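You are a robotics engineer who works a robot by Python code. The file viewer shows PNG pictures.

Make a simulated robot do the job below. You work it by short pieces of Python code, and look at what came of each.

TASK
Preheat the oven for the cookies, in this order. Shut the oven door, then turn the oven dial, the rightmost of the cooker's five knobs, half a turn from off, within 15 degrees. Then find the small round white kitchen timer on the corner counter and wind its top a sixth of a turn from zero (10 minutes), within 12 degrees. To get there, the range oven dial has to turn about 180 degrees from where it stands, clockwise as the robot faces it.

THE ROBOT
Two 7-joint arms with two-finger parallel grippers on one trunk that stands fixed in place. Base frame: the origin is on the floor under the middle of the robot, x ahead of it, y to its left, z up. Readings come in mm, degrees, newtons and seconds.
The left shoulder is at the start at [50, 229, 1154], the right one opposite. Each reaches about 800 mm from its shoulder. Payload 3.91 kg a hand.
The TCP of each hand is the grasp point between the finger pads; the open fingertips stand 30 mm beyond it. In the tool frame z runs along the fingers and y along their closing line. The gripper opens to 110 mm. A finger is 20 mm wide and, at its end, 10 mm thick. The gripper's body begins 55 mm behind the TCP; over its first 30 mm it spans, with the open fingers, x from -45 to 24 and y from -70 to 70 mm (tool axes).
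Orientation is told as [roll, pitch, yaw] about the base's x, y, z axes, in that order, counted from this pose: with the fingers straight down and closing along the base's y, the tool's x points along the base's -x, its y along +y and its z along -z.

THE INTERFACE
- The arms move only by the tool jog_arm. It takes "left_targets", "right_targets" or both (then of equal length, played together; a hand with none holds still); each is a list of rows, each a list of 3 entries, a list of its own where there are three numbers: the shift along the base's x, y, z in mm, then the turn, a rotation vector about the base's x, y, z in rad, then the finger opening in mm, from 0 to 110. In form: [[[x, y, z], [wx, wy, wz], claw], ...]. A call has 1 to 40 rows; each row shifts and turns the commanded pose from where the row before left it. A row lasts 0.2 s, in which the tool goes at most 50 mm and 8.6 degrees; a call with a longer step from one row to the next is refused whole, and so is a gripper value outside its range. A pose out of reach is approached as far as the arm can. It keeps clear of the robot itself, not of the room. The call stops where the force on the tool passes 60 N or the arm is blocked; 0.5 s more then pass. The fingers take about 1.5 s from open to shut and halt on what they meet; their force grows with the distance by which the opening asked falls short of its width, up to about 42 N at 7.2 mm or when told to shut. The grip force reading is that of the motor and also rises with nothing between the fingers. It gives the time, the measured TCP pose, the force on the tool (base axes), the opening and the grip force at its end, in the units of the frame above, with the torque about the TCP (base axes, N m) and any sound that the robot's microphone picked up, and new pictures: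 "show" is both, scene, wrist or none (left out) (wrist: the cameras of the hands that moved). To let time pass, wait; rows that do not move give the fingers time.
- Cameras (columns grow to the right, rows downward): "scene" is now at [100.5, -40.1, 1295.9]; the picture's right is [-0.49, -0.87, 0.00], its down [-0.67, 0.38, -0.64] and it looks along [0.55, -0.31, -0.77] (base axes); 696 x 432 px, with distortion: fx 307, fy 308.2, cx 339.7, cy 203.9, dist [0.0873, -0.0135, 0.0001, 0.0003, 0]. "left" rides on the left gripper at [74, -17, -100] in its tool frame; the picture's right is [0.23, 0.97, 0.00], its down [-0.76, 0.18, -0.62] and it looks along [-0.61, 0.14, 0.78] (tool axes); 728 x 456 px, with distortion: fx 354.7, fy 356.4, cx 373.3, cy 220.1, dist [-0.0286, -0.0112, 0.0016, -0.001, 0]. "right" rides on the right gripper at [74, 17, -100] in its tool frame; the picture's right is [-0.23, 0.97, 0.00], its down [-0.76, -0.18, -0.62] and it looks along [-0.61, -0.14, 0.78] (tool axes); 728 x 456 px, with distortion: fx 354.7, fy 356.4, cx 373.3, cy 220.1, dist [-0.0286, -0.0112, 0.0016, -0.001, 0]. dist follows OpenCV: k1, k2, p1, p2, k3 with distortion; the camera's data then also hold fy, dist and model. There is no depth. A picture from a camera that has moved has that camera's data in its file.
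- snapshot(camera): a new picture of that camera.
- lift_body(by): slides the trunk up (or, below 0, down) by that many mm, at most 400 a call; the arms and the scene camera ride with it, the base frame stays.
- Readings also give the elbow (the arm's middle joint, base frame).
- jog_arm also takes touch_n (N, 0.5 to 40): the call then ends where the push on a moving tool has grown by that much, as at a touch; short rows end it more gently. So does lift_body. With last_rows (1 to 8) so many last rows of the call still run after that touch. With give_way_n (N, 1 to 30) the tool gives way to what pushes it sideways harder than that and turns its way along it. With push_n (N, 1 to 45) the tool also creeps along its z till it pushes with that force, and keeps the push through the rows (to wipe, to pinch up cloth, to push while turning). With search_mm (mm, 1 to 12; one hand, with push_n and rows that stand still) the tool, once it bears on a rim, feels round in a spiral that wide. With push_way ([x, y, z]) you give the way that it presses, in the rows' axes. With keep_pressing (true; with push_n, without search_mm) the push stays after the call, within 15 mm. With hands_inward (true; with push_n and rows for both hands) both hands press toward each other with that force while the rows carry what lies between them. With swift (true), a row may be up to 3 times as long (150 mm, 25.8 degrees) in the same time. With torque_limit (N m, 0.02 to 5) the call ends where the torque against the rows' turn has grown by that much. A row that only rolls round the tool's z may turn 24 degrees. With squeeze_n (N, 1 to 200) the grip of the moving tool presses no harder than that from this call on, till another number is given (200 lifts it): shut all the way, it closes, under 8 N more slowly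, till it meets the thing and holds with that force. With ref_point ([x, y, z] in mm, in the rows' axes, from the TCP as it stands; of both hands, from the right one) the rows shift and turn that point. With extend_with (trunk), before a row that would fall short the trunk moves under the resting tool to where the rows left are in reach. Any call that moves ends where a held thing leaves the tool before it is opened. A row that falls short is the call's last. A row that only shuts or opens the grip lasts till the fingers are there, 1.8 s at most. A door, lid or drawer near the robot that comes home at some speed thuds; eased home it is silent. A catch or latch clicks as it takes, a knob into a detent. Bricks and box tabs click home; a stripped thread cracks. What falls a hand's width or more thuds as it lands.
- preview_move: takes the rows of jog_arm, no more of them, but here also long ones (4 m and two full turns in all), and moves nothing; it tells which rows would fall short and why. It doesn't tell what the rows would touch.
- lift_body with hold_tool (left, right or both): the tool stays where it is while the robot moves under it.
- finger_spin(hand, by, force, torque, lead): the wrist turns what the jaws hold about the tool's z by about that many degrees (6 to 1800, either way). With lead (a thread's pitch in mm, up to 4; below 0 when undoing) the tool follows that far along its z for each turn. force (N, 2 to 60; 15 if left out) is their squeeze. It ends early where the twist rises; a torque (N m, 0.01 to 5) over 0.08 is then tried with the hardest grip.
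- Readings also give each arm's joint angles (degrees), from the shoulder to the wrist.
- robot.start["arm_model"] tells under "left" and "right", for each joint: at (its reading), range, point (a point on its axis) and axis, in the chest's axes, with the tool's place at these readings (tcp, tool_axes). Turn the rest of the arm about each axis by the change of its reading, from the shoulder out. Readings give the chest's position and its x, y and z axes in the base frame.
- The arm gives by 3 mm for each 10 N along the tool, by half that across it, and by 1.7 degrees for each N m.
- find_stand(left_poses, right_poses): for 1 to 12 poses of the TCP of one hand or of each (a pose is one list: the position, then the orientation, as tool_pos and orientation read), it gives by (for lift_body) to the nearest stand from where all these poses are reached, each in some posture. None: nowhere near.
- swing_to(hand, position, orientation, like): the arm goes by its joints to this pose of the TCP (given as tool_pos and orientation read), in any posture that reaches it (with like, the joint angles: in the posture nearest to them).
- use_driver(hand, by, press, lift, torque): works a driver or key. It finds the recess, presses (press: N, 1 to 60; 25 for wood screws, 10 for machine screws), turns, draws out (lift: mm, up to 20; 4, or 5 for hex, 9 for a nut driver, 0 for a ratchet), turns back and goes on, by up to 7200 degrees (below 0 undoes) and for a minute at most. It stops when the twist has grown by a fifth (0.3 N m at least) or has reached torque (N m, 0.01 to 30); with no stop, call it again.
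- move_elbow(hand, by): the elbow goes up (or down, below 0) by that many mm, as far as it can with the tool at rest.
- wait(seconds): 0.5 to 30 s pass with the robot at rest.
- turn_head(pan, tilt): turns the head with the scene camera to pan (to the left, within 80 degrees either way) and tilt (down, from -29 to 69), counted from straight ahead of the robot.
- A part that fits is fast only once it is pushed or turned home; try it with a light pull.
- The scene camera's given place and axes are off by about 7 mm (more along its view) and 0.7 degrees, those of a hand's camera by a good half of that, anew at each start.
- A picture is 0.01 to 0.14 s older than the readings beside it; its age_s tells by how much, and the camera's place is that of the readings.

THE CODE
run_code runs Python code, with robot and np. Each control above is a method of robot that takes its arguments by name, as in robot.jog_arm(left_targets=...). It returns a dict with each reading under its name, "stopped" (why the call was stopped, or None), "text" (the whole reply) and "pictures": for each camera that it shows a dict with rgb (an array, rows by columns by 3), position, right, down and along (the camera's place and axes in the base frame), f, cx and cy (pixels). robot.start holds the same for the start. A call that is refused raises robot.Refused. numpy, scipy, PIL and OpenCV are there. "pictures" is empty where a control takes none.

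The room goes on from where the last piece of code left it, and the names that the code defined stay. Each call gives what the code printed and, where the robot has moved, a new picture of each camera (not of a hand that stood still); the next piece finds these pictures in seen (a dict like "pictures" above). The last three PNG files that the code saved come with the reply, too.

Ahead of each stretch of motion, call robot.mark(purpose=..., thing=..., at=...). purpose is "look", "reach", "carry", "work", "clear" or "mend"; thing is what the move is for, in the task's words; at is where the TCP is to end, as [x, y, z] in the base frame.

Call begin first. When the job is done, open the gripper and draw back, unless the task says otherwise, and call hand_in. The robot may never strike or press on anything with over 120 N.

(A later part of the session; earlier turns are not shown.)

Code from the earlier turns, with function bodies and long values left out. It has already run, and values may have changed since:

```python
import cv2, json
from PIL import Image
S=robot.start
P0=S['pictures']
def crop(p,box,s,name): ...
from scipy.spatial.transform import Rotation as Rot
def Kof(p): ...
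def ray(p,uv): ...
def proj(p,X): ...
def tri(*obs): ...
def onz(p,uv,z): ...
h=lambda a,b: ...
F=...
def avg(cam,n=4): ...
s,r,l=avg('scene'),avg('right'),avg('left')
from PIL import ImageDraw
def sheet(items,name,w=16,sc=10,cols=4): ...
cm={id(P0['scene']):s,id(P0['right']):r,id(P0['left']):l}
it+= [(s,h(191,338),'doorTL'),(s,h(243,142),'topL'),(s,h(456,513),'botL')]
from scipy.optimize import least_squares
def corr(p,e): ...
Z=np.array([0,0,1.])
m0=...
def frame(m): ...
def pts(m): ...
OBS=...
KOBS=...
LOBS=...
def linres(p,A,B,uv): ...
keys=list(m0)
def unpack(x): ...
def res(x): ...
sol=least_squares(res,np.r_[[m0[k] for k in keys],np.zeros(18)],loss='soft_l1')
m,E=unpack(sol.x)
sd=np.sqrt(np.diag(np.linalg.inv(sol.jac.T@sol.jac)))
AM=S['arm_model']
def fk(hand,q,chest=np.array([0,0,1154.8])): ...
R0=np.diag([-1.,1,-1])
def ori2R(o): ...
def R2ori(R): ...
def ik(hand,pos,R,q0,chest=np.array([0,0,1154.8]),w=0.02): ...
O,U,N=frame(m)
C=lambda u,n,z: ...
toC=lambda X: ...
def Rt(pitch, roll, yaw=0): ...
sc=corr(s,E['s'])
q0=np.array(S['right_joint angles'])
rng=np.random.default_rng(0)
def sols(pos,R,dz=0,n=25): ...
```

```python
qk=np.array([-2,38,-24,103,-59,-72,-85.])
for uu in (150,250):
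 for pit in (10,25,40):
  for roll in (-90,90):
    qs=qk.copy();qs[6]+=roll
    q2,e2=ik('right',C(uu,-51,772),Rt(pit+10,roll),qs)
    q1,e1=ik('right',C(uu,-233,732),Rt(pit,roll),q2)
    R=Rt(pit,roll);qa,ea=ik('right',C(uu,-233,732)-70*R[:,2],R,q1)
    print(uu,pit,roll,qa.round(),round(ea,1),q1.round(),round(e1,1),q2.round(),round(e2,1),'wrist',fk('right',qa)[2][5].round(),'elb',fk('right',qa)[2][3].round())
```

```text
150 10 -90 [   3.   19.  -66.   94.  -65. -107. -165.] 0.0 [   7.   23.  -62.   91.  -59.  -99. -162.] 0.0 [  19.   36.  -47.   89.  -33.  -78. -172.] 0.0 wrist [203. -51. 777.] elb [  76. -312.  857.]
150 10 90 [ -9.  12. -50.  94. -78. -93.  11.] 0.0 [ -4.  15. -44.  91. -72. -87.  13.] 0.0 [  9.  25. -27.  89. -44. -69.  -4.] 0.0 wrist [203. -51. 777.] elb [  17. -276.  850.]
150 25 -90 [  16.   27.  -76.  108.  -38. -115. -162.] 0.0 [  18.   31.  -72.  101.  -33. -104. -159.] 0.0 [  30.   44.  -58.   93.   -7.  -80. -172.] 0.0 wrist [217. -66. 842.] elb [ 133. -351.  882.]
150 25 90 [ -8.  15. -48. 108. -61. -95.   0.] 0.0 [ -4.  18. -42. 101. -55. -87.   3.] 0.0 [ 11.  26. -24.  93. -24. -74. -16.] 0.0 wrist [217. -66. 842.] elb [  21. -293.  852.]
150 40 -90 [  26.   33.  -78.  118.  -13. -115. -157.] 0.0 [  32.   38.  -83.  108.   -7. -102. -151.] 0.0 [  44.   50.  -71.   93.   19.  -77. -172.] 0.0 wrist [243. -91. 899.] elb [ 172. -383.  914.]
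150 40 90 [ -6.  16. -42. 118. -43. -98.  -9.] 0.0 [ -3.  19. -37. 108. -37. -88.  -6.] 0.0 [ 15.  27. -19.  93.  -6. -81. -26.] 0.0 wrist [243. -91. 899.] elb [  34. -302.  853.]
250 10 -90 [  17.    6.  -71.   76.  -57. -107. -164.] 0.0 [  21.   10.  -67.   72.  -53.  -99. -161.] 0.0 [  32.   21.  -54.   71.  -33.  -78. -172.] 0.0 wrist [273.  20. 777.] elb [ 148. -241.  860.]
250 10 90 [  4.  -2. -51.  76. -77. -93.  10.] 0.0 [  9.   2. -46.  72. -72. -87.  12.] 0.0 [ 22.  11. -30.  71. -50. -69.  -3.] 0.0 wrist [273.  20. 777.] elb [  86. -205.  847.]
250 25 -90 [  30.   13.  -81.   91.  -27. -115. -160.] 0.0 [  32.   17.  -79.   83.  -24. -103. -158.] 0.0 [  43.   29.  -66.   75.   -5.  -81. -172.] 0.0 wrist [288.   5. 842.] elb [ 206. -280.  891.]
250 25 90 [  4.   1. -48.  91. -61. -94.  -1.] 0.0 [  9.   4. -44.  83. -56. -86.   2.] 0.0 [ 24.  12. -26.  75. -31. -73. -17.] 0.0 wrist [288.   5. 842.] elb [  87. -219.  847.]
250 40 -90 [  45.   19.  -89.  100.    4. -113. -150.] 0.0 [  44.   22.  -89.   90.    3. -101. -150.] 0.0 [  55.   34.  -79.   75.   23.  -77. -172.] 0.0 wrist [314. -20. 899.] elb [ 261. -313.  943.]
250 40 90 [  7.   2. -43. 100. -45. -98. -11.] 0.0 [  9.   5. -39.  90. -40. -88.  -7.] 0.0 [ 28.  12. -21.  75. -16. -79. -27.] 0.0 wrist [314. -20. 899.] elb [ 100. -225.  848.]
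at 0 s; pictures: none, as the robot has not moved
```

```python
HP=np.array([[0,65,30],[0,-65,30],[-45,70,-55],[-45,-70,-55],[24,70,-55],[24,-70,-55],[95,17,-100],[0,0,-135],[0,0,-190]],float)
pl,Rl,Jl=fk('left',S['left_joint angles'])
LP=np.vstack([pl+HP@Rl.T]+[Jl[3]+(Jl[5]-Jl[3])*t for t in np.linspace(0,1,6)])
def show_path(qa,qb,n=11):
    pa=fk('right',qa)[0];pb=fk('right',qb)[0];dd=(pb-pa)/np.linalg.norm(pb-pa)
    for t in np.linspace(0,1,n):
        p,R,J=fk('right',qa+(qb-qa)*t);H=p+HP@R.T
        print(round(t,1),p.round(),'C',toC(p).round(),'z',R[:,2].round(2),'wr',J[5].round(),'el',J[3].round(),'dL',np.linalg.norm(H[:,None]-LP[None],axis=2).min().round(),'off',np.linalg.norm(np.cross(p-pa,dd)).round())
Rd=Rt(25,90);pd=C(140,-233,732)-75*Rd[:,2]
qd,e=ik('right',pd,Rd,np.array([0,25,-55,108,-55,-100,5.]));print(qd,e,pd,R2ori(Rd))
show_path(q0,qd)
def rows_to(p0,Ra,p1,Rb,g,n=None,v=35,w=7):
    rv=Rot.from_matrix(Rb@Ra.T).as_rotvec()
    if n is None: n=int(max(1,np.ceil(np.linalg.norm(p1-p0)/v),np.ceil(np.degrees(np.linalg.norm(rv))/w)))
    return [[((p1-p0)/n).tolist(),(rv/n).tolist(),float(g)] for _ in range(n)]
print(robot.preview_move(right_targets=rows_to(np.array(S['right_tool_pos']),ori2R(S['right_orientation']),pd,Rd,60))['text'])
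```

```text
[  -2.266   21.082  -56.746  109.929  -55.086 -102.778    5.099] 0.00046166784689713757 [ 329.353 -190.865  763.696] [-65.      0.     45.187]
0.0 [ 286. -375. 1189.] C [ -21. -202. 1189.] z [ 0.  0. -1.] wr [ 286. -375. 1379.] el [  40. -514. 1277.] dL 176.0 off 0.0
0.1 [ 347. -344. 1140.] C [  44. -180. 1140.] z [ 0.17  0.35 -0.92] wr [ 316. -410. 1315.] el [  54. -530. 1230.] dL 145.0 off 56.0
0.2 [ 404. -315. 1104.] C [ 104. -161. 1104.] z [ 0.34  0.6  -0.72] wr [ 339. -429. 1241.] el [  66. -538. 1180.] dL 131.0 off 110.0
0.3 [ 453. -295. 1074.] C [ 153. -140. 1074.] z [ 0.52  0.72 -0.46] wr [ 354. -431. 1163.] el [  74. -538. 1128.] dL 161.0 off 156.0
0.4 [ 492. -287. 1042.] C [ 186. -118. 1042.] z [ 0.7   0.68 -0.22] wr [ 358. -416. 1084.] el [  80. -528. 1077.] dL 160.0 off 191.0
0.5 [ 517. -287. 1000.] C [ 204. -101. 1000.] z [ 0.86  0.51 -0.05] wr [ 353. -383. 1009.] el [  82. -511. 1028.] dL 153.0 off 210.0
0.6 [ 522. -287.  947.] C [208. -97. 947.] z [0.96 0.26 0.01] wr [ 339. -336.  945.] el [  80. -485.  982.] dL 169.0 off 212.0
0.7 [ 505. -280.  889.] C [ 201. -114.  889.] z [ 1.   -0.01 -0.03] wr [ 315. -277.  894.] el [  76. -453.  941.] dL 196.0 off 192.0
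0.8 [ 465. -262.  832.] C [ 185. -155.  832.] z [ 0.95 -0.27 -0.14] wr [ 284. -211.  859.] el [  69. -415.  907.] dL 227.0 off 149.0
0.9 [ 405. -231.  788.] C [ 165. -219.  788.] z [ 0.83 -0.48 -0.29] wr [ 248. -140.  842.] el [  60. -372.  879.] dL 256.0 off 84.0
1.0 [ 329. -191.  764.] C [ 140. -301.  764.] z [ 0.64 -0.64 -0.42] wr [207. -69. 844.] el [  49. -325.  859.] dL 272.0 off 0.0
right hand would fall short: row 5, 6, 7, 8, 9, 10, 11, 12, 13, 14 (row 5: joint 4 at its end (1 is at the shoulder); short by 9.0 mm and 1.0 degrees; another posture of the arm reaches the last pose; with extend_with the robot looks for a place from which the rows are in reach)
at 0 s; pictures: scene
```

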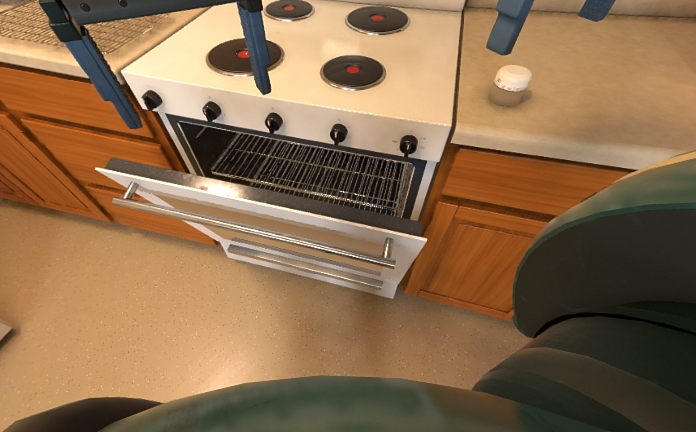

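```python
def segd(P,a,b):
    a=np.array(a,float);b=np.array(b,float);t=np.clip((P-a)@(b-a)/((b-a)@(b-a)),0,1);return np.linalg.norm(P-a-t[:,None]*(b-a),axis=1)
def clear(p,R,g=110):
    H=HP.copy();H[0,1]=g/2+10;H[1,1]=-g/2-10;H=p+H@R.T
    Q=np.array([toC(x) for x in H])[:,1:]
    top=np.linalg.norm(np.stack([np.maximum(-45-Q[:,0],0),np.maximum(Q[:,1]-915,0)],1),axis=1).min()
    door=min(segd(Q,(-194,779),(-150,792)).min(),segd(Q,(-194,779),(0,185)).min())
    return top,door,np.linalg.norm(H[:,None]-LP[None],axis=2).min()
UH=190
Rd=Rt(28,90);ph=C(UH,-233,732);pd=ph-85*Rd[:,2]
qd,e=ik('right',pd,Rd,np.array([5,20,-55,105,-50,-100,5.]));print(qd,e)
def bez(t,c1,c2): return (1-t)**3*q0+3*(1-t)**2*t*c1+3*(1-t)*t*t*c2+t**3*qd
ts=np.linspace(0,1,21)
c10=q0+(qd-q0)/3;c20=q0+2*(qd-q0)/3
def cost(x):
    c1,c2=c10+x[:7],c20+x[7:];out=[];pp=None
    for t in ts:
        q=bez(t,c1,c2);p,R,J=fk('right',q);a,b,c=clear(p,R,110-50*min(1,2*t))
        out+=[max(0,90-a),max(0,75-b),max(0,160-c),3*max(0,q[3]-135),max(0,230-J[5][0]),3*max(0,abs(q[5])-110)]
        if pp is not None: out+=list(.3*(p-pp))+list(30*Rot.from_matrix(R@Rp.T).as_rotvec())
        pp,Rp=p,R
    return np.r_[out,0.1*x]
so=least_squares(cost,np.zeros(14),max_nfev=25);c1,c2=c10+so.x[:7],c20+so.x[7:]
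for t in ts[::2]:
    q=bez(t,c1,c2);p,R,J=fk('right',q);print(round(t,1),q.round(),toC(p).round(),R[:,2].round(2),np.round(clear(p,R,110-50*min(1,2*t))),J[5].round())
def poses2rows(P,gs):
    return [[(P[i+1][0]-P[i][0]).tolist(),Rot.from_matrix(P[i+1][1]@P[i][1].T).as_rotvec().tolist(),float(gs[i])] for i in range(len(P)-1)]
n=30
PP=[(np.array(S['right_tool_pos']),ori2R(S['right_orientation']))]+[fk('right',bez(t,c1,c2))[:2] for t in np.linspace(0,1,n+1)[1:]]
rows1=poses2rows(PP,[60]*n)
print([(round(np.linalg.norm(a)),round(np.degrees(np.linalg.norm(b)),1)) for a,b,_ in rows1])
print(robot.preview_move(right_targets=rows1))
```

```text
[   4.38    14.197  -57.807  105.388  -51.159 -105.066    1.732] 0.0009534187558651643
0.0 [  14.  112.   19.  116.  -55.  108. -147.] [ -21. -202. 1189.] [ 0.  0. -1.] [268. 367. 176.] [ 286. -375. 1379.]
0.1 [  13.  118.    3.  117.  -45.   92. -131.] [   3. -209. 1139.] [-0.09  0.21 -0.97] [238. 312. 167.] [ 315. -392. 1324.]
0.2 [  13.  118.  -11.  119.  -37.   74. -117.] [  32. -215. 1084.] [-0.04  0.46 -0.89] [216. 263. 160.] [ 321. -415. 1252.]
0.3 [  13.  113.  -24.  123.  -32.   53. -104.] [  67. -222. 1030.] [ 0.12  0.66 -0.74] [170. 225. 165.] [ 310. -424. 1171.]
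0.4 [ 14. 104. -36. 127. -28.  30. -91.] [ 107. -231.  982.] [ 0.34  0.75 -0.57] [117. 186. 164.] [ 291. -406. 1090.]
0.5 [ 14.  92. -46. 131. -27.   7. -79.] [ 147. -244.  941.] [ 0.55  0.72 -0.42] [129. 125. 161.] [ 270. -362. 1021.]
0.6 [ 14.  77. -53. 133. -27. -17. -66.] [ 184. -260.  908.] [ 0.73  0.59 -0.34] [149.  86. 161.] [ 250. -300.  972.]
0.7 [ 13.  61. -59. 132. -30. -41. -52.] [ 212. -275.  879.] [ 0.86  0.39 -0.33] [186.  79. 161.] [ 235. -231.  941.]
0.8 [ 11.  45. -61. 128. -35. -64. -36.] [ 228. -284.  850.] [ 0.92  0.11 -0.37] [218.  74. 179.] [ 228. -161.  920.]
0.9 [  8.  29. -61. 120. -42. -85. -18.] [ 223. -292.  815.] [ 0.87 -0.24 -0.44] [211.  85. 214.] [230. -92. 899.]
1.0 [   4.   14.  -58.  105.  -51. -105.    2.] [ 190. -308.  772.] [ 0.63 -0.62 -0.47] [218.  70. 259.] [241. -32. 861.]
[(18, np.float64(8.7)), (19, np.float64(8.9)), (20, np.float64(9.1)), (20, np.float64(9.3)), (21, np.float64(9.5)), (21, np.float64(9.7)), (22, np.float64(9.8)), (22, np.float64(9.9)), (22, np.float64(10.0)), (21, np.float64(10.0)), (21, np.float64(10.0)), (21, np.float64(9.9)), (20, np.float64(9.9)), (20, np.float64(9.8)), (19, np.float64(9.7)), (18, np.float64(9.6)), (17, np.float64(9.5)), (16, np.float64(9.5)), (15, np.float64(9.4)), (14, np.float64(9.4)), (13, np.float64(9.5)), (12, np.float64(9.6)), (11, np.float64(9.7)), (11, np.float64(10.0)), (11, np.float64(10.2)), (12, np.float64(10.5)), (14, np.float64(10.8)), (16, np.float64(11.1)), (19, np.float64(11.4)), (23, np.float64(11.5))]
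{'stopped': None, 'text': 'every row is in reach', 'every row is in reach': '', 'pictures': {}}
at 0 s; pictures: scene
```

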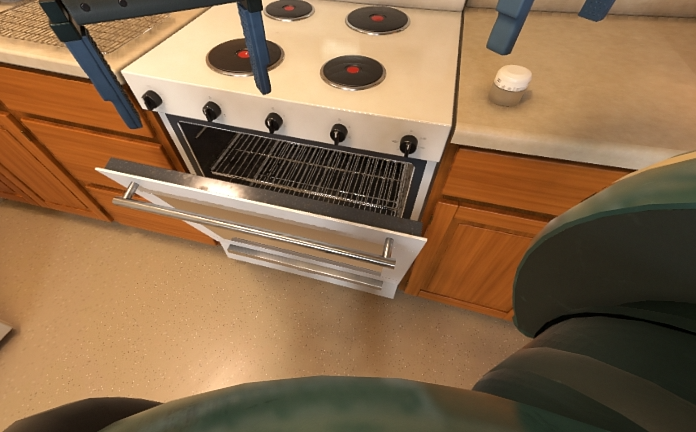

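```python
tt=np.linspace(0,1,201);Rs=[fk('right',bez(t,c1,c2))[1] for t in tt]
arc=np.r_[0,np.cumsum([Rot.from_matrix(Rs[i+1]@Rs[i].T).magnitude() for i in range(200)])]
n=38;tn=np.interp(np.linspace(0,arc[-1],n+1),arc,tt)
PP=[(np.array(S['right_tool_pos']),ori2R(S['right_orientation']))]+[fk('right',bez(t,c1,c2))[:2] for t in tn[1:]]
rows1=poses2rows(PP,[56]*n)
def rep(o):
    global last;last=o
    print('stopped:',o['stopped']);print('\n'.join(x for x in o['text'].split('\n') if not x.startswith('left_')))
pv=robot.preview_move(right_targets=rows1)['text'];print(pv)
if pv.startswith('every'):
    robot.mark(purpose='reach',thing='oven door handle',at=ph.round().tolist())
    rep(robot.jog_arm(right_targets=rows1))
    r1=avg('right');s1=avg('scene');crop(r1,(0,0,728,456),2,'a.png')
```

```text
every row is in reach
stopped: None
clock: 8.4
right_tool_pos: [357.8, -149.4, 772.9]
right_orientation: [-62.3, -0.4, 45.3]
right_contact_force: [-0.1, -0.4, -0.8]
right_ft_torque: [0.02, 0.02, 0.01]
right_gripper_width: 55.7
right_grip_force: 0.2
right_joint angles: [0.3, 11.7, -53.6, 105.7, -55.7, -101.4, -0.9]
right_elbow: [63.5, -275.6, 849.0]
right joints allow a turn about the tool's z of: [0.0, -180.0]
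trunk travel left (down, up): [-374.0, 129.0]
chest position: [-0.2, 0.6, 1153.8]
chest axes: [[1.0, 0.0, 0.0], [0.0, 1.0, 0.0], [0.0, 0.0, 1.0]]
head pan, tilt: [-29.4, 50.5]
at 8 s; pictures: scene, right, a.png
```

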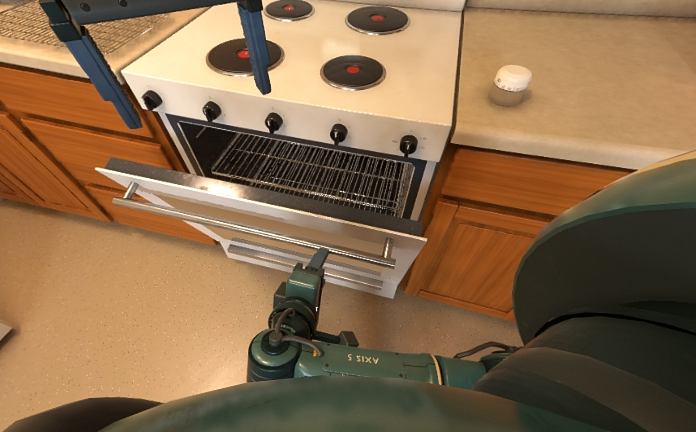

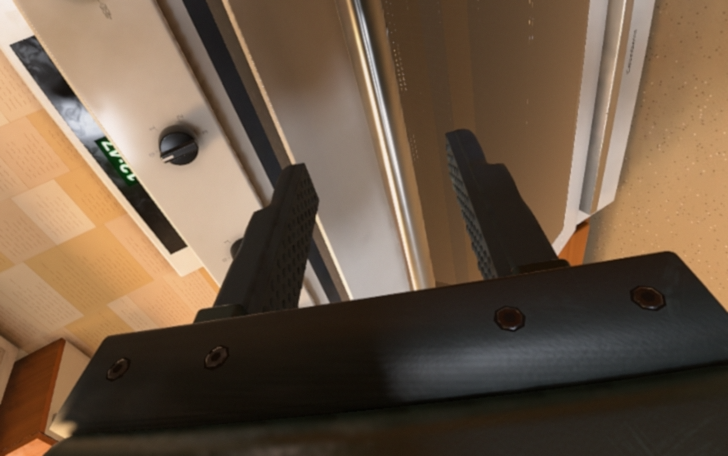

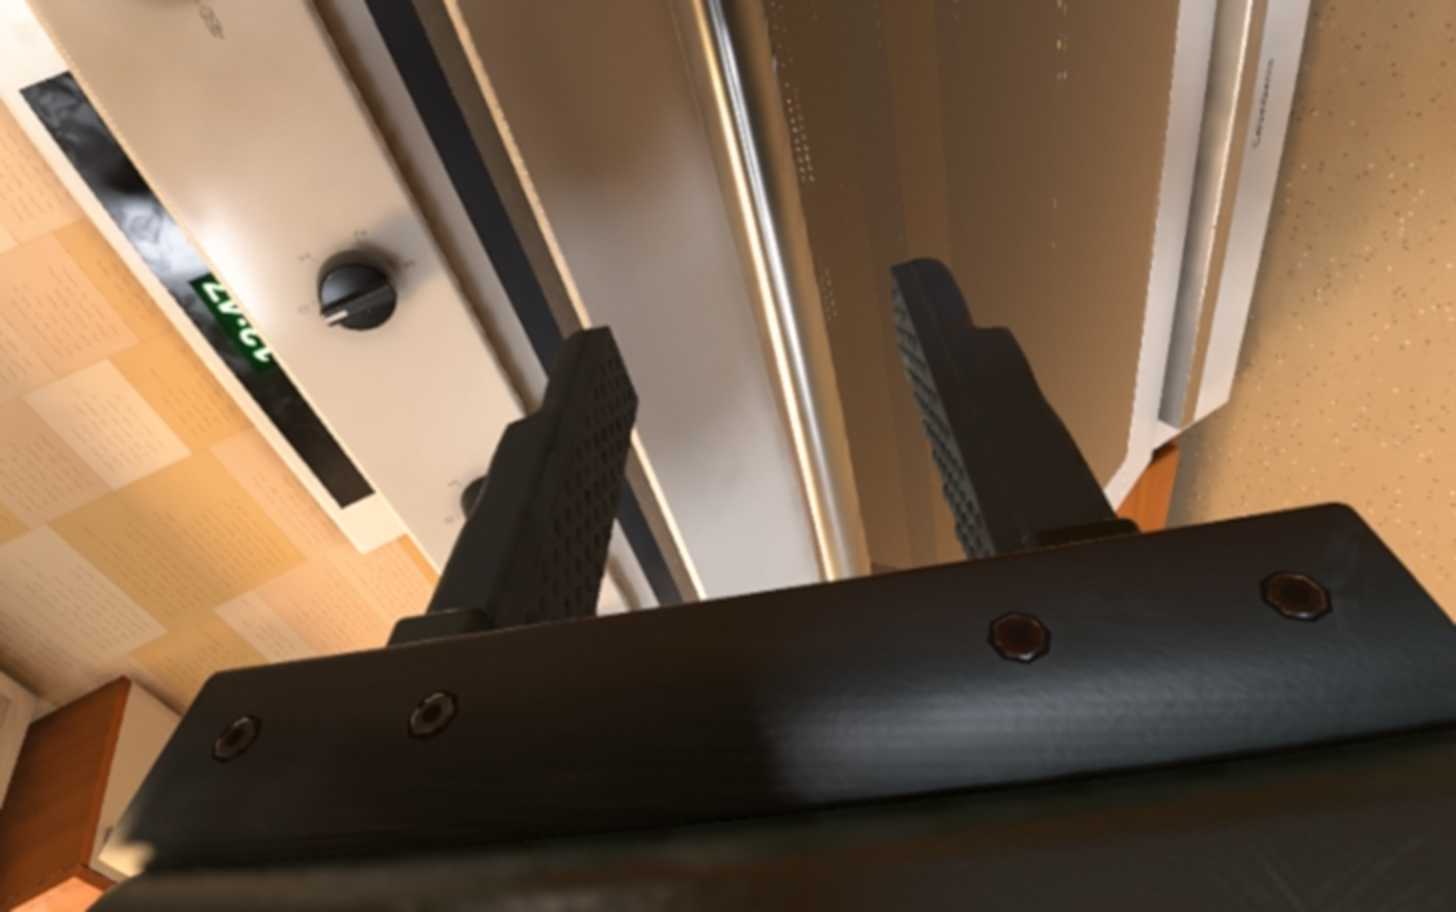

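```python
KOBS+=[('r',r1,'k3',h(357,294))]
OBS+=[('r',r1,'botL',h(1227,403))]
LOBS+=[('r',r1,('topR','topL'),h(30,20)),('r',r1,('topR','topL'),h(438,576)),('r',r1,('panelBR','panelBL'),h(313,0)),('r',r1,('panelBR','panelBL'),h(525,410)),
('r',r1,('doorTR','doorTL'),h(456,0)),('r',r1,('doorTR','doorTL'),h(706,597)),('r',r1,('hR','hL'),h(715,0)),('r',r1,('hR','hL'),h(839,575))]
def refit():
    global sol,m,E,O,U,N
    sol=least_squares(res,sol.x,loss='soft_l1');m,E=unpack(sol.x);sd=np.sqrt(np.diag(np.linalg.inv(sol.jac.T@sol.jac)))
    print({k:(round(float(v),1),round(float(e),1)) for (k,v),e in zip(m.items(),sd)});print(E);print(res(sol.x).round(1));O,U,N=frame(m)
refit()
def overlay(p,lines,name,sc=2,box=None):
    box=box or (0,0,p['rgb'].shape[1],p['rgb'].shape[0])
    im=Image.fromarray(p['rgb']).crop(box);im=im.resize((im.width*sc,im.height*sc),Image.BICUBIC);d=ImageDraw.Draw(im)
    for L in lines:
        L=np.atleast_2d(L);X=L-p['position'];ok=(X@p['along'])/np.linalg.norm(X,axis=1)>.55
        if not ok.any(): continue
        uv=(proj(p,L[ok])-box[:2]+.5)*sc-.5
        if len(uv)==1: d.ellipse([uv[0,0]-3,uv[0,1]-3,uv[0,0]+3,uv[0,1]+3],outline=(0,255,0))
        else: d.line([tuple(a) for a in uv],fill=(0,255,0))
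    im.save(name)
P=pts(m);ln=lambda a,b:np.linspace(a,b,60)
overlay(corr(r1,E['r']),[ln(P['hR'],P['hL']),ln(P['doorTR'],P['doorTL']),ln(P['topR'],P['topL']),ln(P['panelBR'],P['panelBL']),P['k3'],P['k2'],C(m['W'],0,m['zh'])],'a.png')
```

```text
{'ox': (446.7, 3.7), 'oy': (-506.0, 2.1), 'yaw': (45.1, 0.2), 'W': (752.6, 4.8), 'zt': (911.2, 3.0), 'zp': (812.8, 3.1), 'zb': (64.1, 6.9), 'dn': (-192.6, 1.6), 'dz': (779.2, 2.9), 'hu': (50.7, 1.2), 'hn': (-231.5, 1.8), 'hz': (730.5, 3.0), 'zh': (189.0, 8.1), 'ku': (70.2, 1.9), 'ks': (153.9, 1.4), 'kz': (865.0, 3.9), 'kn': (-17.4, 3.2), 'du': (2.3, 1.0)}
{'s': array([12.07 , -7.532, 18.104,  0.25 ,  0.272,  0.332]), 'r': array([-4.417, -0.656,  6.716,  0.018,  0.199, -0.105]), 'l': array([-0.846,  1.768,  0.424,  0.039,  0.227,  0.251])}
[-0.5 -0.3 -0.6  0.5 -0.7  1.  -0.  -1.4 -0.1  0.1 -0.3  0.8 -0.5  0.4
 -0.3  0.1 -0.4 -0.1 -0.2  0.1 -0.3  0.2  0.4  0.4  0.4 -3.9  0.9 -0.
 -0.8 -0.1 -0.7  0.6  0.3 -0.2  1.5 -0.1  2.7 -0.8  0.   0.4  1.  -0.4
 -0.1 -0.3  0.9 -0.7  0.6 -0.3  0.7 -0.5 -1.  -0.3  1.1  0.   0.5 -0.7
  0.5 -0.8 50.  88.8 -0.2 -0.5 -1.4  0.3  0.2  0.2  2.2  0.5 -0.9 -0.3
  0.   0.  -2.2  1.4  3.  -1.9  2.6  0.6  0.6  0.7 -1.8 -0.3  1.6  0.1
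  0.7 -0.4 -0.4  0.7  0.1  0.1  0.8  0.9]
at 8 s; pictures: a.png
```

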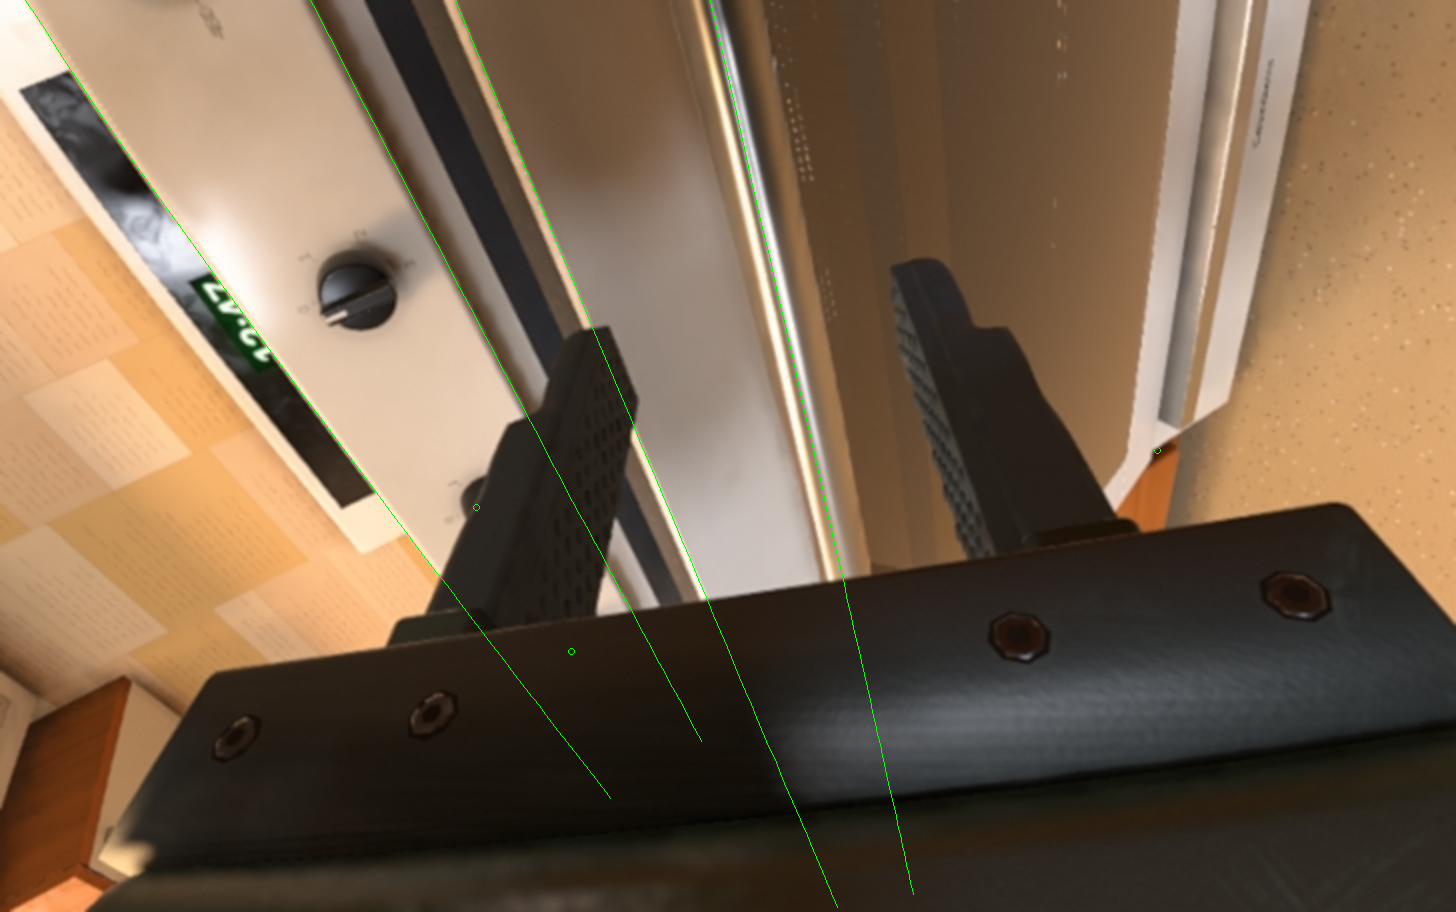

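```python
KOBS[-1]=('r',r1,'k4',h(357,294))
refit()
def pose(o): return np.array(o['right_tool_pos'],float),ori2R(o['right_orientation'])
def fingers(o):
    p,R=pose(o);w=o['right_gripper_width']/2
    return [p+np.array([[10,sg*w,-30],[10,sg*w,30],[-10,sg*w,30],[-10,sg*w,-30]])@R.T for sg in(1,-1)]+[p+np.array([[10,sg*w,30],[10,sg*(w+10),30],[-10,sg*(w+10),30]])@R.T for sg in(1,-1)]
o1=last
overlay(r1,fingers(o1),'a.png',4,(220,100,560,320))
overlay(r,fingers(S),'b.png',3,(150,90,650,320))
overlay(corr(s1,E['s']),fingers(o1),'c.png',10,(270,230,370,320))
```

```text
{'ox': (444.3, 3.6), 'oy': (-504.5, 1.6), 'yaw': (45.0, 0.2), 'W': (759.2, 4.5), 'zt': (910.3, 2.4), 'zp': (811.4, 2.4), 'zb': (56.5, 6.2), 'dn': (-194.5, 1.4), 'dz': (778.0, 2.2), 'hu': (51.4, 1.2), 'hn': (-233.4, 1.5), 'hz': (729.2, 2.5), 'zh': (181.6, 7.4), 'ku': (72.7, 1.3), 'ks': (156.9, 1.1), 'kz': (857.6, 2.4), 'kn': (-12.7, 1.6), 'du': (2.6, 0.9)}
{'s': array([ 8.466, -4.081, 12.067,  0.238,  0.352,  0.423]), 'r': array([-2.867, -2.789,  1.606,  0.007,  0.173,  0.069]), 'l': array([1.174, 3.304, 1.296, 0.062, 0.511, 0.323])}
[-0.2 -0.2 -0.3  0.4 -0.3  0.9  0.  -1.3 -0.  -0.  -0.6  0.9 -0.4  0.3
 -0.1  0.1 -0.2 -0.2  0.1  0.2 -0.4 -0.1  0.6  0.   0.5 -3.5  0.8 -0.5
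 -0.9 -0.3 -0.9  0.6  0.3 -0.1  1.2 -0.1  0.9 -1.2  0.4  1.5  0.2  0.2
 -0.3  0.1  0.2 -0.1 -0.1 -0.2  0.1  0.1 -0.4  0.   1.8  0.1  0.  -0.1
  0.1 -0.3 -0.2  0.1 -0.3 -0.7 -1.1  0.2  0.3  1.2  1.6  0.7 -1.2 -0.1
 -0.1  0.5 -1.7  2.1  2.1 -1.   1.7  0.5  0.8  0.9 -1.2 -1.2  0.4  0.
  0.6  0.3  0.5  1.4  0.3  0.2  1.9  1.2]
at 8 s; pictures: a.png, b.png, c.png
```

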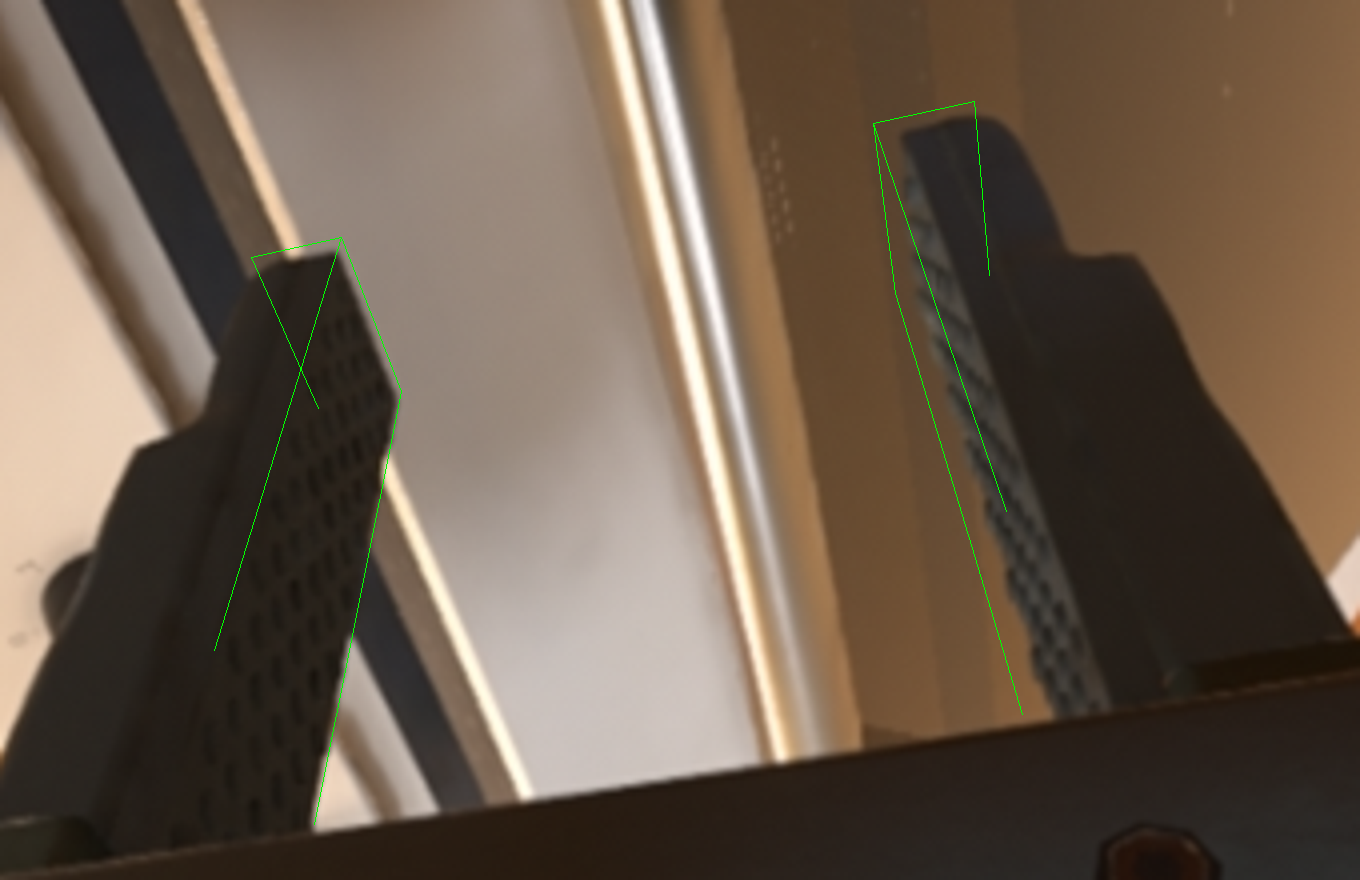

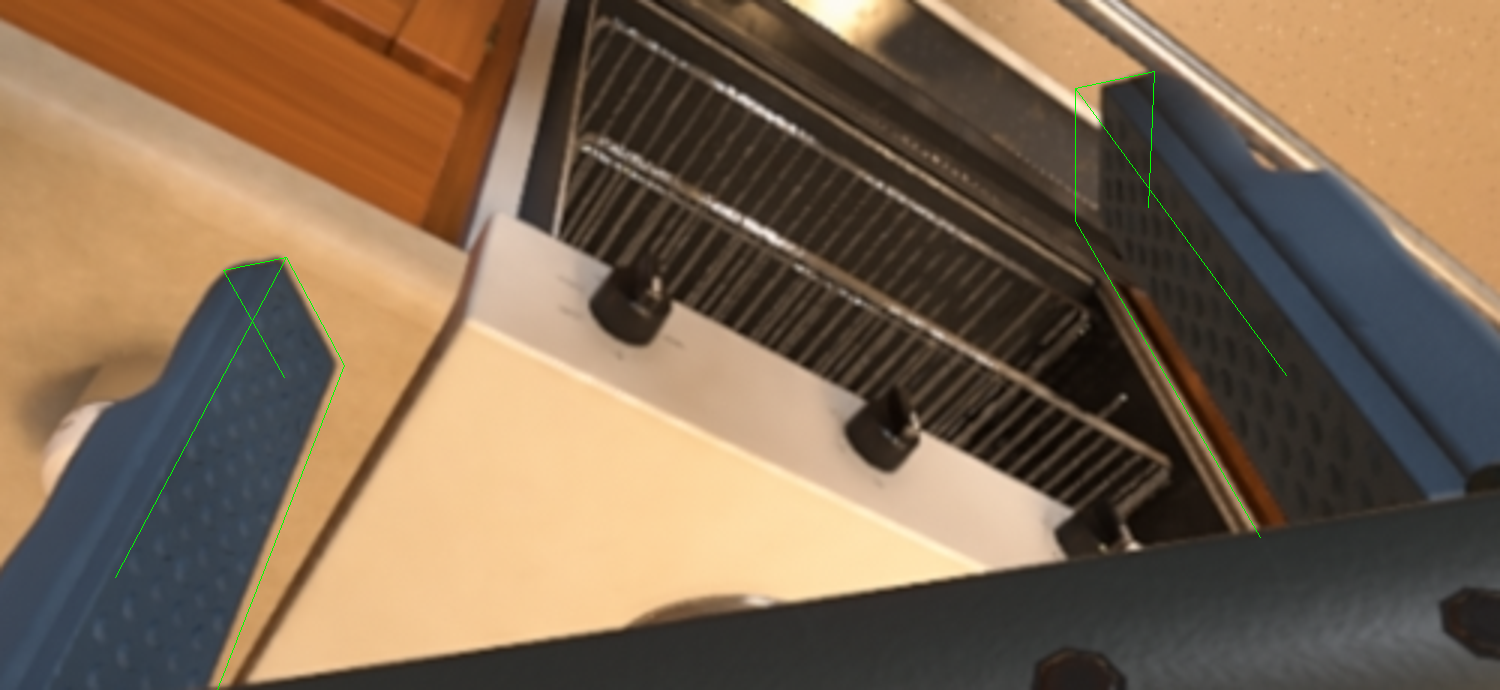

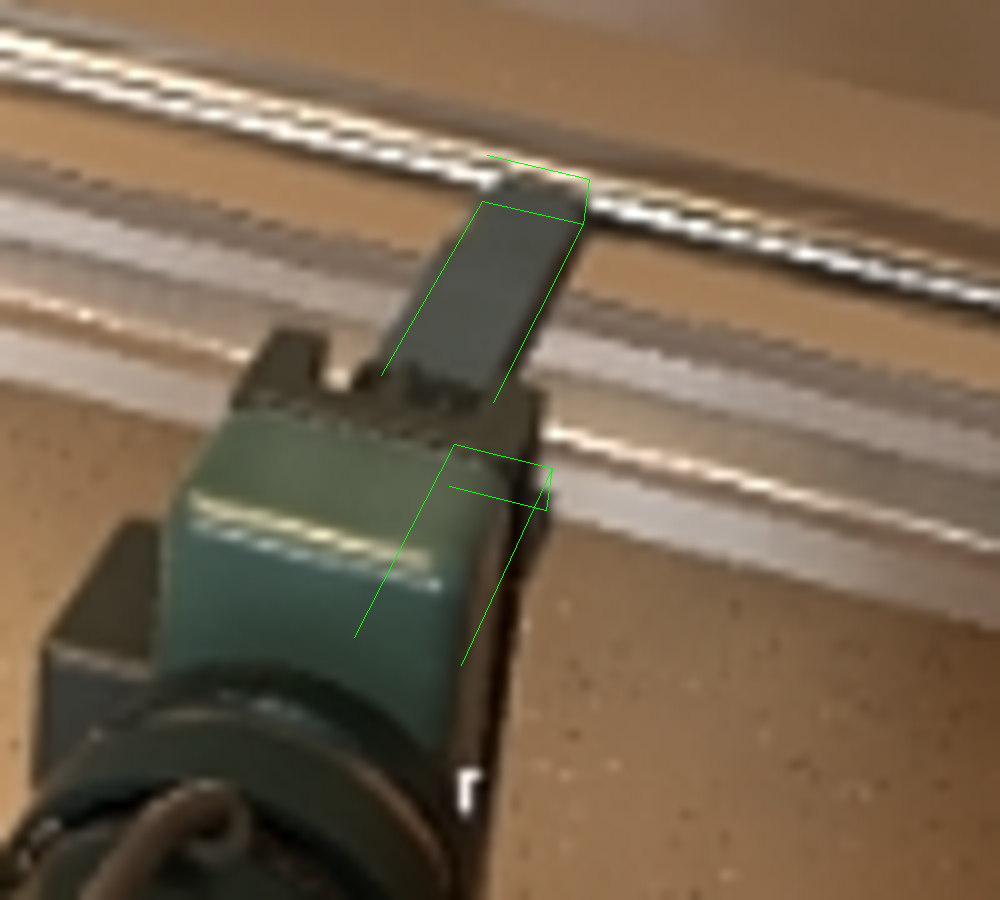

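```python
cu=lambda x,y,sc,ox,oy:((x+.5)/sc-.5+ox,(y+.5)/sc-.5+oy)
FOBS=[(r1,o1,10,-1,cu(334,253,4,220,100)),(r1,o1,-10,-1,cu(399,403,4,220,100)),(r1,o1,10,1,cu(902,133,4,220,100)),
(r,S,10,-1,cu(279,260,3,150,90)),(r,S,-10,-1,cu(336,364,3,150,90)),(r,S,10,1,cu(1102,88,3,150,90))]
res_old=res
x_old=sol.x.copy();nk=len(keys);keys+=['dw','dl'];sol.x=np.r_[x_old[:nk],1.5,0,x_old[nk:]]
def res(x):
    m,E=unpack(x);out=list(res_old(x))
    for p,o,xx,sg,uv in FOBS:
        t,R=pose(o);out+=list((proj(corr(p,E['r']),t+R@[xx,sg*(o['right_gripper_width']/2+m['dw']),30+m['dl']])[0]-uv)/1.)
    return np.r_[out,(m['dw']-1)/1.5,m['dl']/1.]
refit()
bar=C(UH,m['hn'],m['hz']);p,R=pose(last);d0=(bar-p)@R[:,2];print('bar in tool',R.T@(bar-p))
PP=[(p,R)]
for t in (.2,.45,.7,.9,1):
    Rk=Rt(28-20*t,90);PP.append((bar-(d0+(12-d0)*t)*Rk[:,2],Rk))
rows=poses2rows(PP,[56,50,45,40,40])
hinge=C(UH,0,m['zh'])
def arcP(p,R,angs):
    out=[]
    for a in angs:
        Q=Rot.from_rotvec(U*np.radians(a)).as_matrix();out.append((hinge+Q@(p-hinge),Q@R))
    return out
A=arcP(*PP[-1],np.linspace(0,18.5,11));print([toC(a[0]).round() for a in A])
pv=robot.preview_move(right_targets=rows+poses2rows(A,[20]*10))['text'];print(pv)
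if pv.startswith('every'):
    robot.mark(purpose='reach',thing='oven door handle',at=PP[-1][0].round().tolist())
    rep(robot.jog_arm(right_targets=rows+[[[0,0,0],[0,0,0],0]],squeeze_n=25))
```

```text
{'ox': (447.1, 1.6), 'oy': (-503.9, 1.0), 'yaw': (45.1, 0.2), 'W': (760.9, 3.5), 'zt': (909.9, 1.5), 'zp': (810.8, 1.4), 'zb': (53.2, 4.4), 'dn': (-194.9, 1.3), 'dz': (777.3, 0.8), 'hu': (51.5, 1.2), 'hn': (-233.8, 1.4), 'hz': (728.1, 1.4), 'zh': (179.4, 6.5), 'ku': (72.8, 1.3), 'ks': (157.1, 1.0), 'kz': (857.2, 1.4), 'kn': (-12.9, 1.6), 'du': (2.6, 0.9), 'dw': (1.3, 0.5), 'dl': (0.1, 1.0)}
{'s': array([ 6.789, -4.933, 12.124,  0.226,  0.3  ,  0.36 ]), 'r': array([-1.6  , -1.151,  2.581,  0.004,  0.203, -0.001]), 'l': array([1.52 , 4.945, 2.181, 0.052, 0.603, 0.26 ])}
[-0.2 -0.2 -0.3  0.5 -0.3  0.8  0.  -1.3 -0.1  0.1 -0.5  0.7 -0.3  0.4
 -0.1  0.1 -0.2 -0.2  0.1  0.1 -0.4 -0.1  0.6  0.   0.4 -3.6  0.9 -0.4
 -0.8 -0.3 -1.   0.6  0.3 -0.2  1.3 -0.2  0.7 -1.3  0.3  1.9  0.2  0.2
 -0.3  0.1  0.3 -0.1 -0.  -0.2  0.1  0.1 -0.3  0.   1.9  0.2  0.1 -0.2
  0.1 -0.3 -0.2  0.  -0.3 -0.6 -1.1  0.2  0.4  1.2  2.1  0.8 -1.  -0.1
 -0.   0.3 -1.9  1.9  1.7 -1.2  1.7  0.5  0.7  0.8 -0.7 -0.5  0.6  0.
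  0.8 -0.   0.6  2.1  0.5  0.2  2.2  1.   0.2 -1.7 -0.6 -0.3  0.2 -1.9
 -0.1  1.4  0.6  3.4 -0.3  0.6  0.2  0.1]
bar in tool [-1.519  2.568 91.515]
[array([ 190., -246.,  730.]), array([ 190., -228.,  737.]), array([ 190., -210.,  744.]), array([ 190., -191.,  751.]), array([ 190., -173.,  757.]), array([ 190., -154.,  762.]), array([ 190., -135.,  767.]), array([ 190., -116.,  771.]), array([190., -97., 774.]), array([190., -78., 777.]), array([190., -58., 779.])]
every row is in reach
stopped: None
clock: 10.9
right_tool_pos: [409.2, -196.6, 725.7]
right_orientation: [-81.6, 0.3, 44.9]
right_contact_force: [-0.2, 0.8, -1.3]
right_ft_torque: [0.12, -0.04, 0.05]
right_gripper_width: 21.5
right_grip_force: 17.5
right_joint angles: [6.4, 13.1, -54.9, 81.6, -66.9, -94.1, 15.8]
right_elbow: [96.1, -283.2, 850.2]
right joints allow a turn about the tool's z of: [150.0, -200.0]
trunk travel left (down, up): [-374.0, 129.0]
chest position: [0.2, 0.4, 1153.6]
chest axes: [[1.0, 0.0, -0.0005], [0.0, 1.0, 0.0002], [0.0005, -0.0002, 1.0]]
head pan, tilt: [-29.4, 50.5]
at 11 s; pictures: scene, right
```

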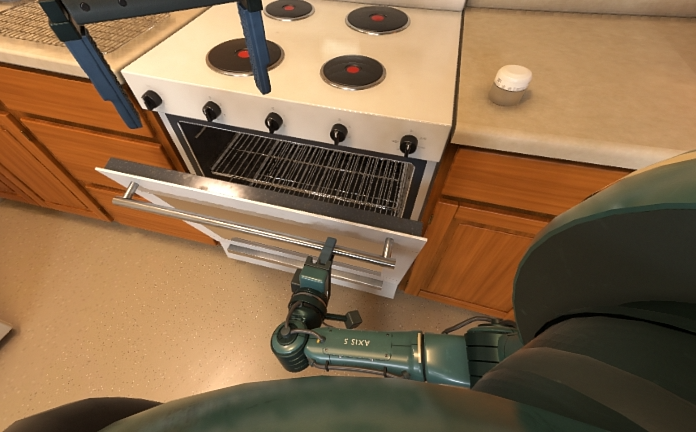

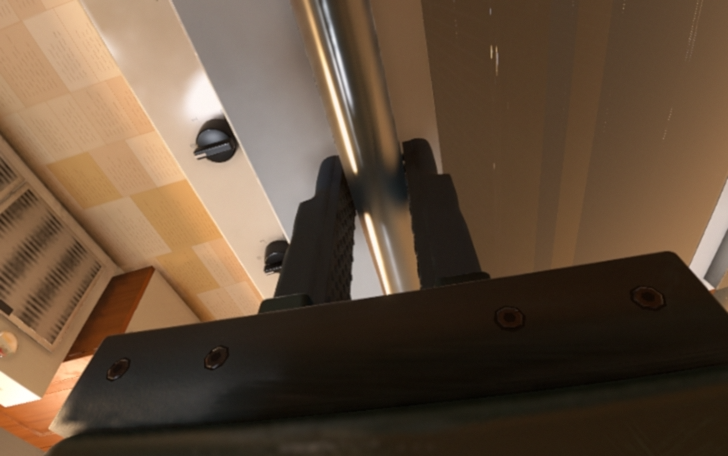

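```python
o2=last;r2=avg('right')
p,R=pose(last);print(toC(p))
angs=[0,1,2.8,5,7.4,9.8,12,13.8,15,15.7]
A=arcP(p,R,angs);Aend=arcP(p,R,[15.7,16.1,16.5,16.9,17.3,17.6,17.9,18.2,18.5,18.8,19.1,19.4])
robot.mark(purpose='work',thing='oven door',at=arcP(p,R,[18.1])[0][0].round().tolist())
rep(robot.jog_arm(right_targets=poses2rows(A,[0]*len(A)),give_way_n=8))
print(toC(pose(last)[0]),toC(A[-1][0]))
if last['stopped'] is None and np.linalg.norm(pose(last)[0]-A[-1][0])<15 and np.linalg.norm(last['right_contact_force'])<25:
    rep(robot.jog_arm(right_targets=poses2rows(Aend,[0]*len(Aend)),touch_n=8))
    print(toC(pose(last)[0]))
```

```text
[ 190.731 -243.892  725.7  ]
stopped: None
clock: 13.2
right_tool_pos: [525.0, -312.6, 775.1]
right_orientation: [-66.2, 0.2, 44.7]
right_contact_force: [8.1, -6.7, -2.7]
right_ft_torque: [0.08, 0.01, 0.1]
right_gripper_width: 21.5
right_grip_force: 24.7
right_joint angles: [16.3, 23.8, -37.5, 88.2, -37.6, -78.3, -2.7]
right_elbow: [148.0, -344.2, 880.5]
right joints allow a turn about the tool's z of: [160.0, -230.0]
trunk travel left (down, up): [-374.0, 129.0]
chest position: [0.1, -0.6, 1154.3]
chest axes: [[1.0, 0.0, -0.0009], [0.0, 1.0, 0.0006], [0.0009, -0.0006, 1.0]]
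head pan, tilt: [-29.4, 50.5]
[190.404 -79.985 775.1  ] [190.731 -86.975 771.317]
stopped: stopped in row 6 (right hand): the force on the tool changed by as much as was asked; the commanded pose now lies on the row's line, as far along as the tool got
clock: 14.9
right_tool_pos: [533.4, -319.0, 776.2]
right_orientation: [-64.3, 0.1, 44.8]
right_contact_force: [-1.1, -0.3, 1.7]
right_ft_torque: [0.1, 0.16, 0.04]
right_gripper_width: 21.5
right_grip_force: 24.9
right_joint angles: [17.3, 24.1, -36.3, 87.5, -34.7, -77.4, -4.4]
right_elbow: [150.7, -342.7, 883.5]
right joints allow a turn about the tool's z of: [150.0, -230.0]
trunk travel left (down, up): [-374.0, 129.0]
chest position: [0.1, 0.1, 1154.2]
chest axes: [[1.0, 0.0, 0.0003], [0.0, 1.0, -0.0001], [-0.0003, 0.0001, 1.0]]
head pan, tilt: [-29.4, 50.5]
heard: click
stopped in row 6 (right hand): the force on the tool changed by as much as was asked; the commanded pose now lies on the row's line, as far along as the tool got
[191.806 -69.518 776.2  ]
at 15 s; pictures: scene, right
```

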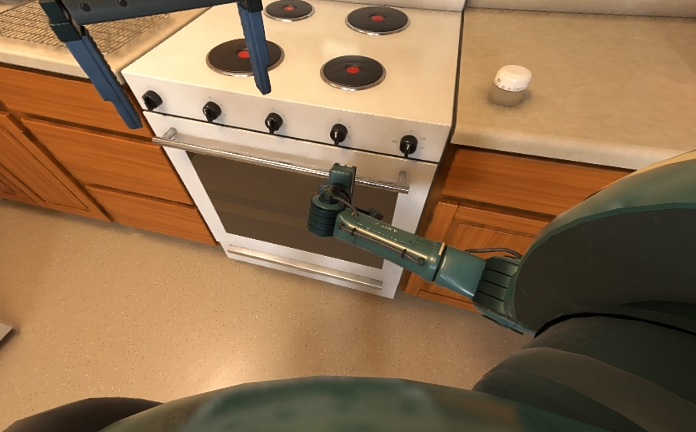

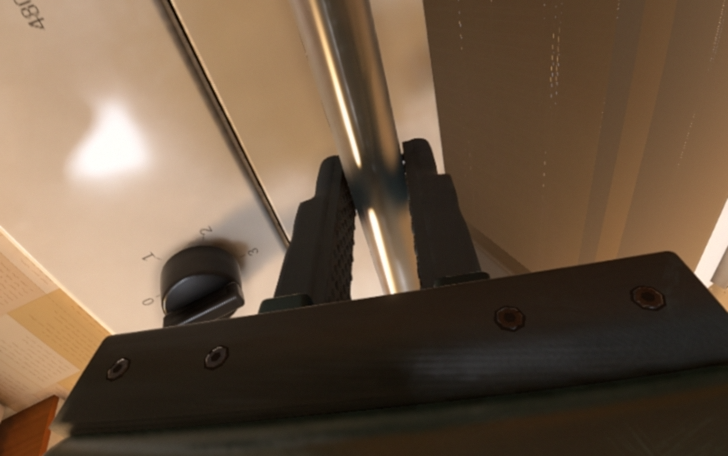

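```python
o3=last;r3=avg('right');s3=avg('scene')
P=pts(m)
overlay(corr(s3,E['s']),[C(2.6,0,806),C(m['W']-2.6,0,806),C(2.6,0,500),C(m['W']-2.6,0,500)],'a.png',4,(110,60,470,310))
def circ(u,n,z,rad,k=48): return np.array([C(u+rad*np.cos(a),n,z+rad*np.sin(a)) for a in np.linspace(0,2*np.pi,k)])
def knobm(u,z,r0=20,r1_=19,d1=20,d2=36,t=4):
    return [circ(u,0,z,r0),circ(u,-d1,z,r1_),np.array([C(u+a*t,-d2,z+b*r1_) for a,b in[(1,1),(1,-1),(-1,-1),(-1,1),(1,1)]])]
def gam(p,g=.55):
    q=dict(p);q['rgb']=(255*(p['rgb']/255.)**g).astype(np.uint8);return q
k4=m['ku']+m['ks']
overlay(gam(corr(r3,E['r'])),knobm(k4,m['kz']),'b.png',8,(130,210,280,340))
overlay(gam(corr(r2,E['r'])),knobm(k4,m['kz'])+knobm(k4+m['ks'],m['kz']),'c.png',6,(170,100,320,290))
```

```text
at 15 s; pictures: a.png, b.png, c.png
```

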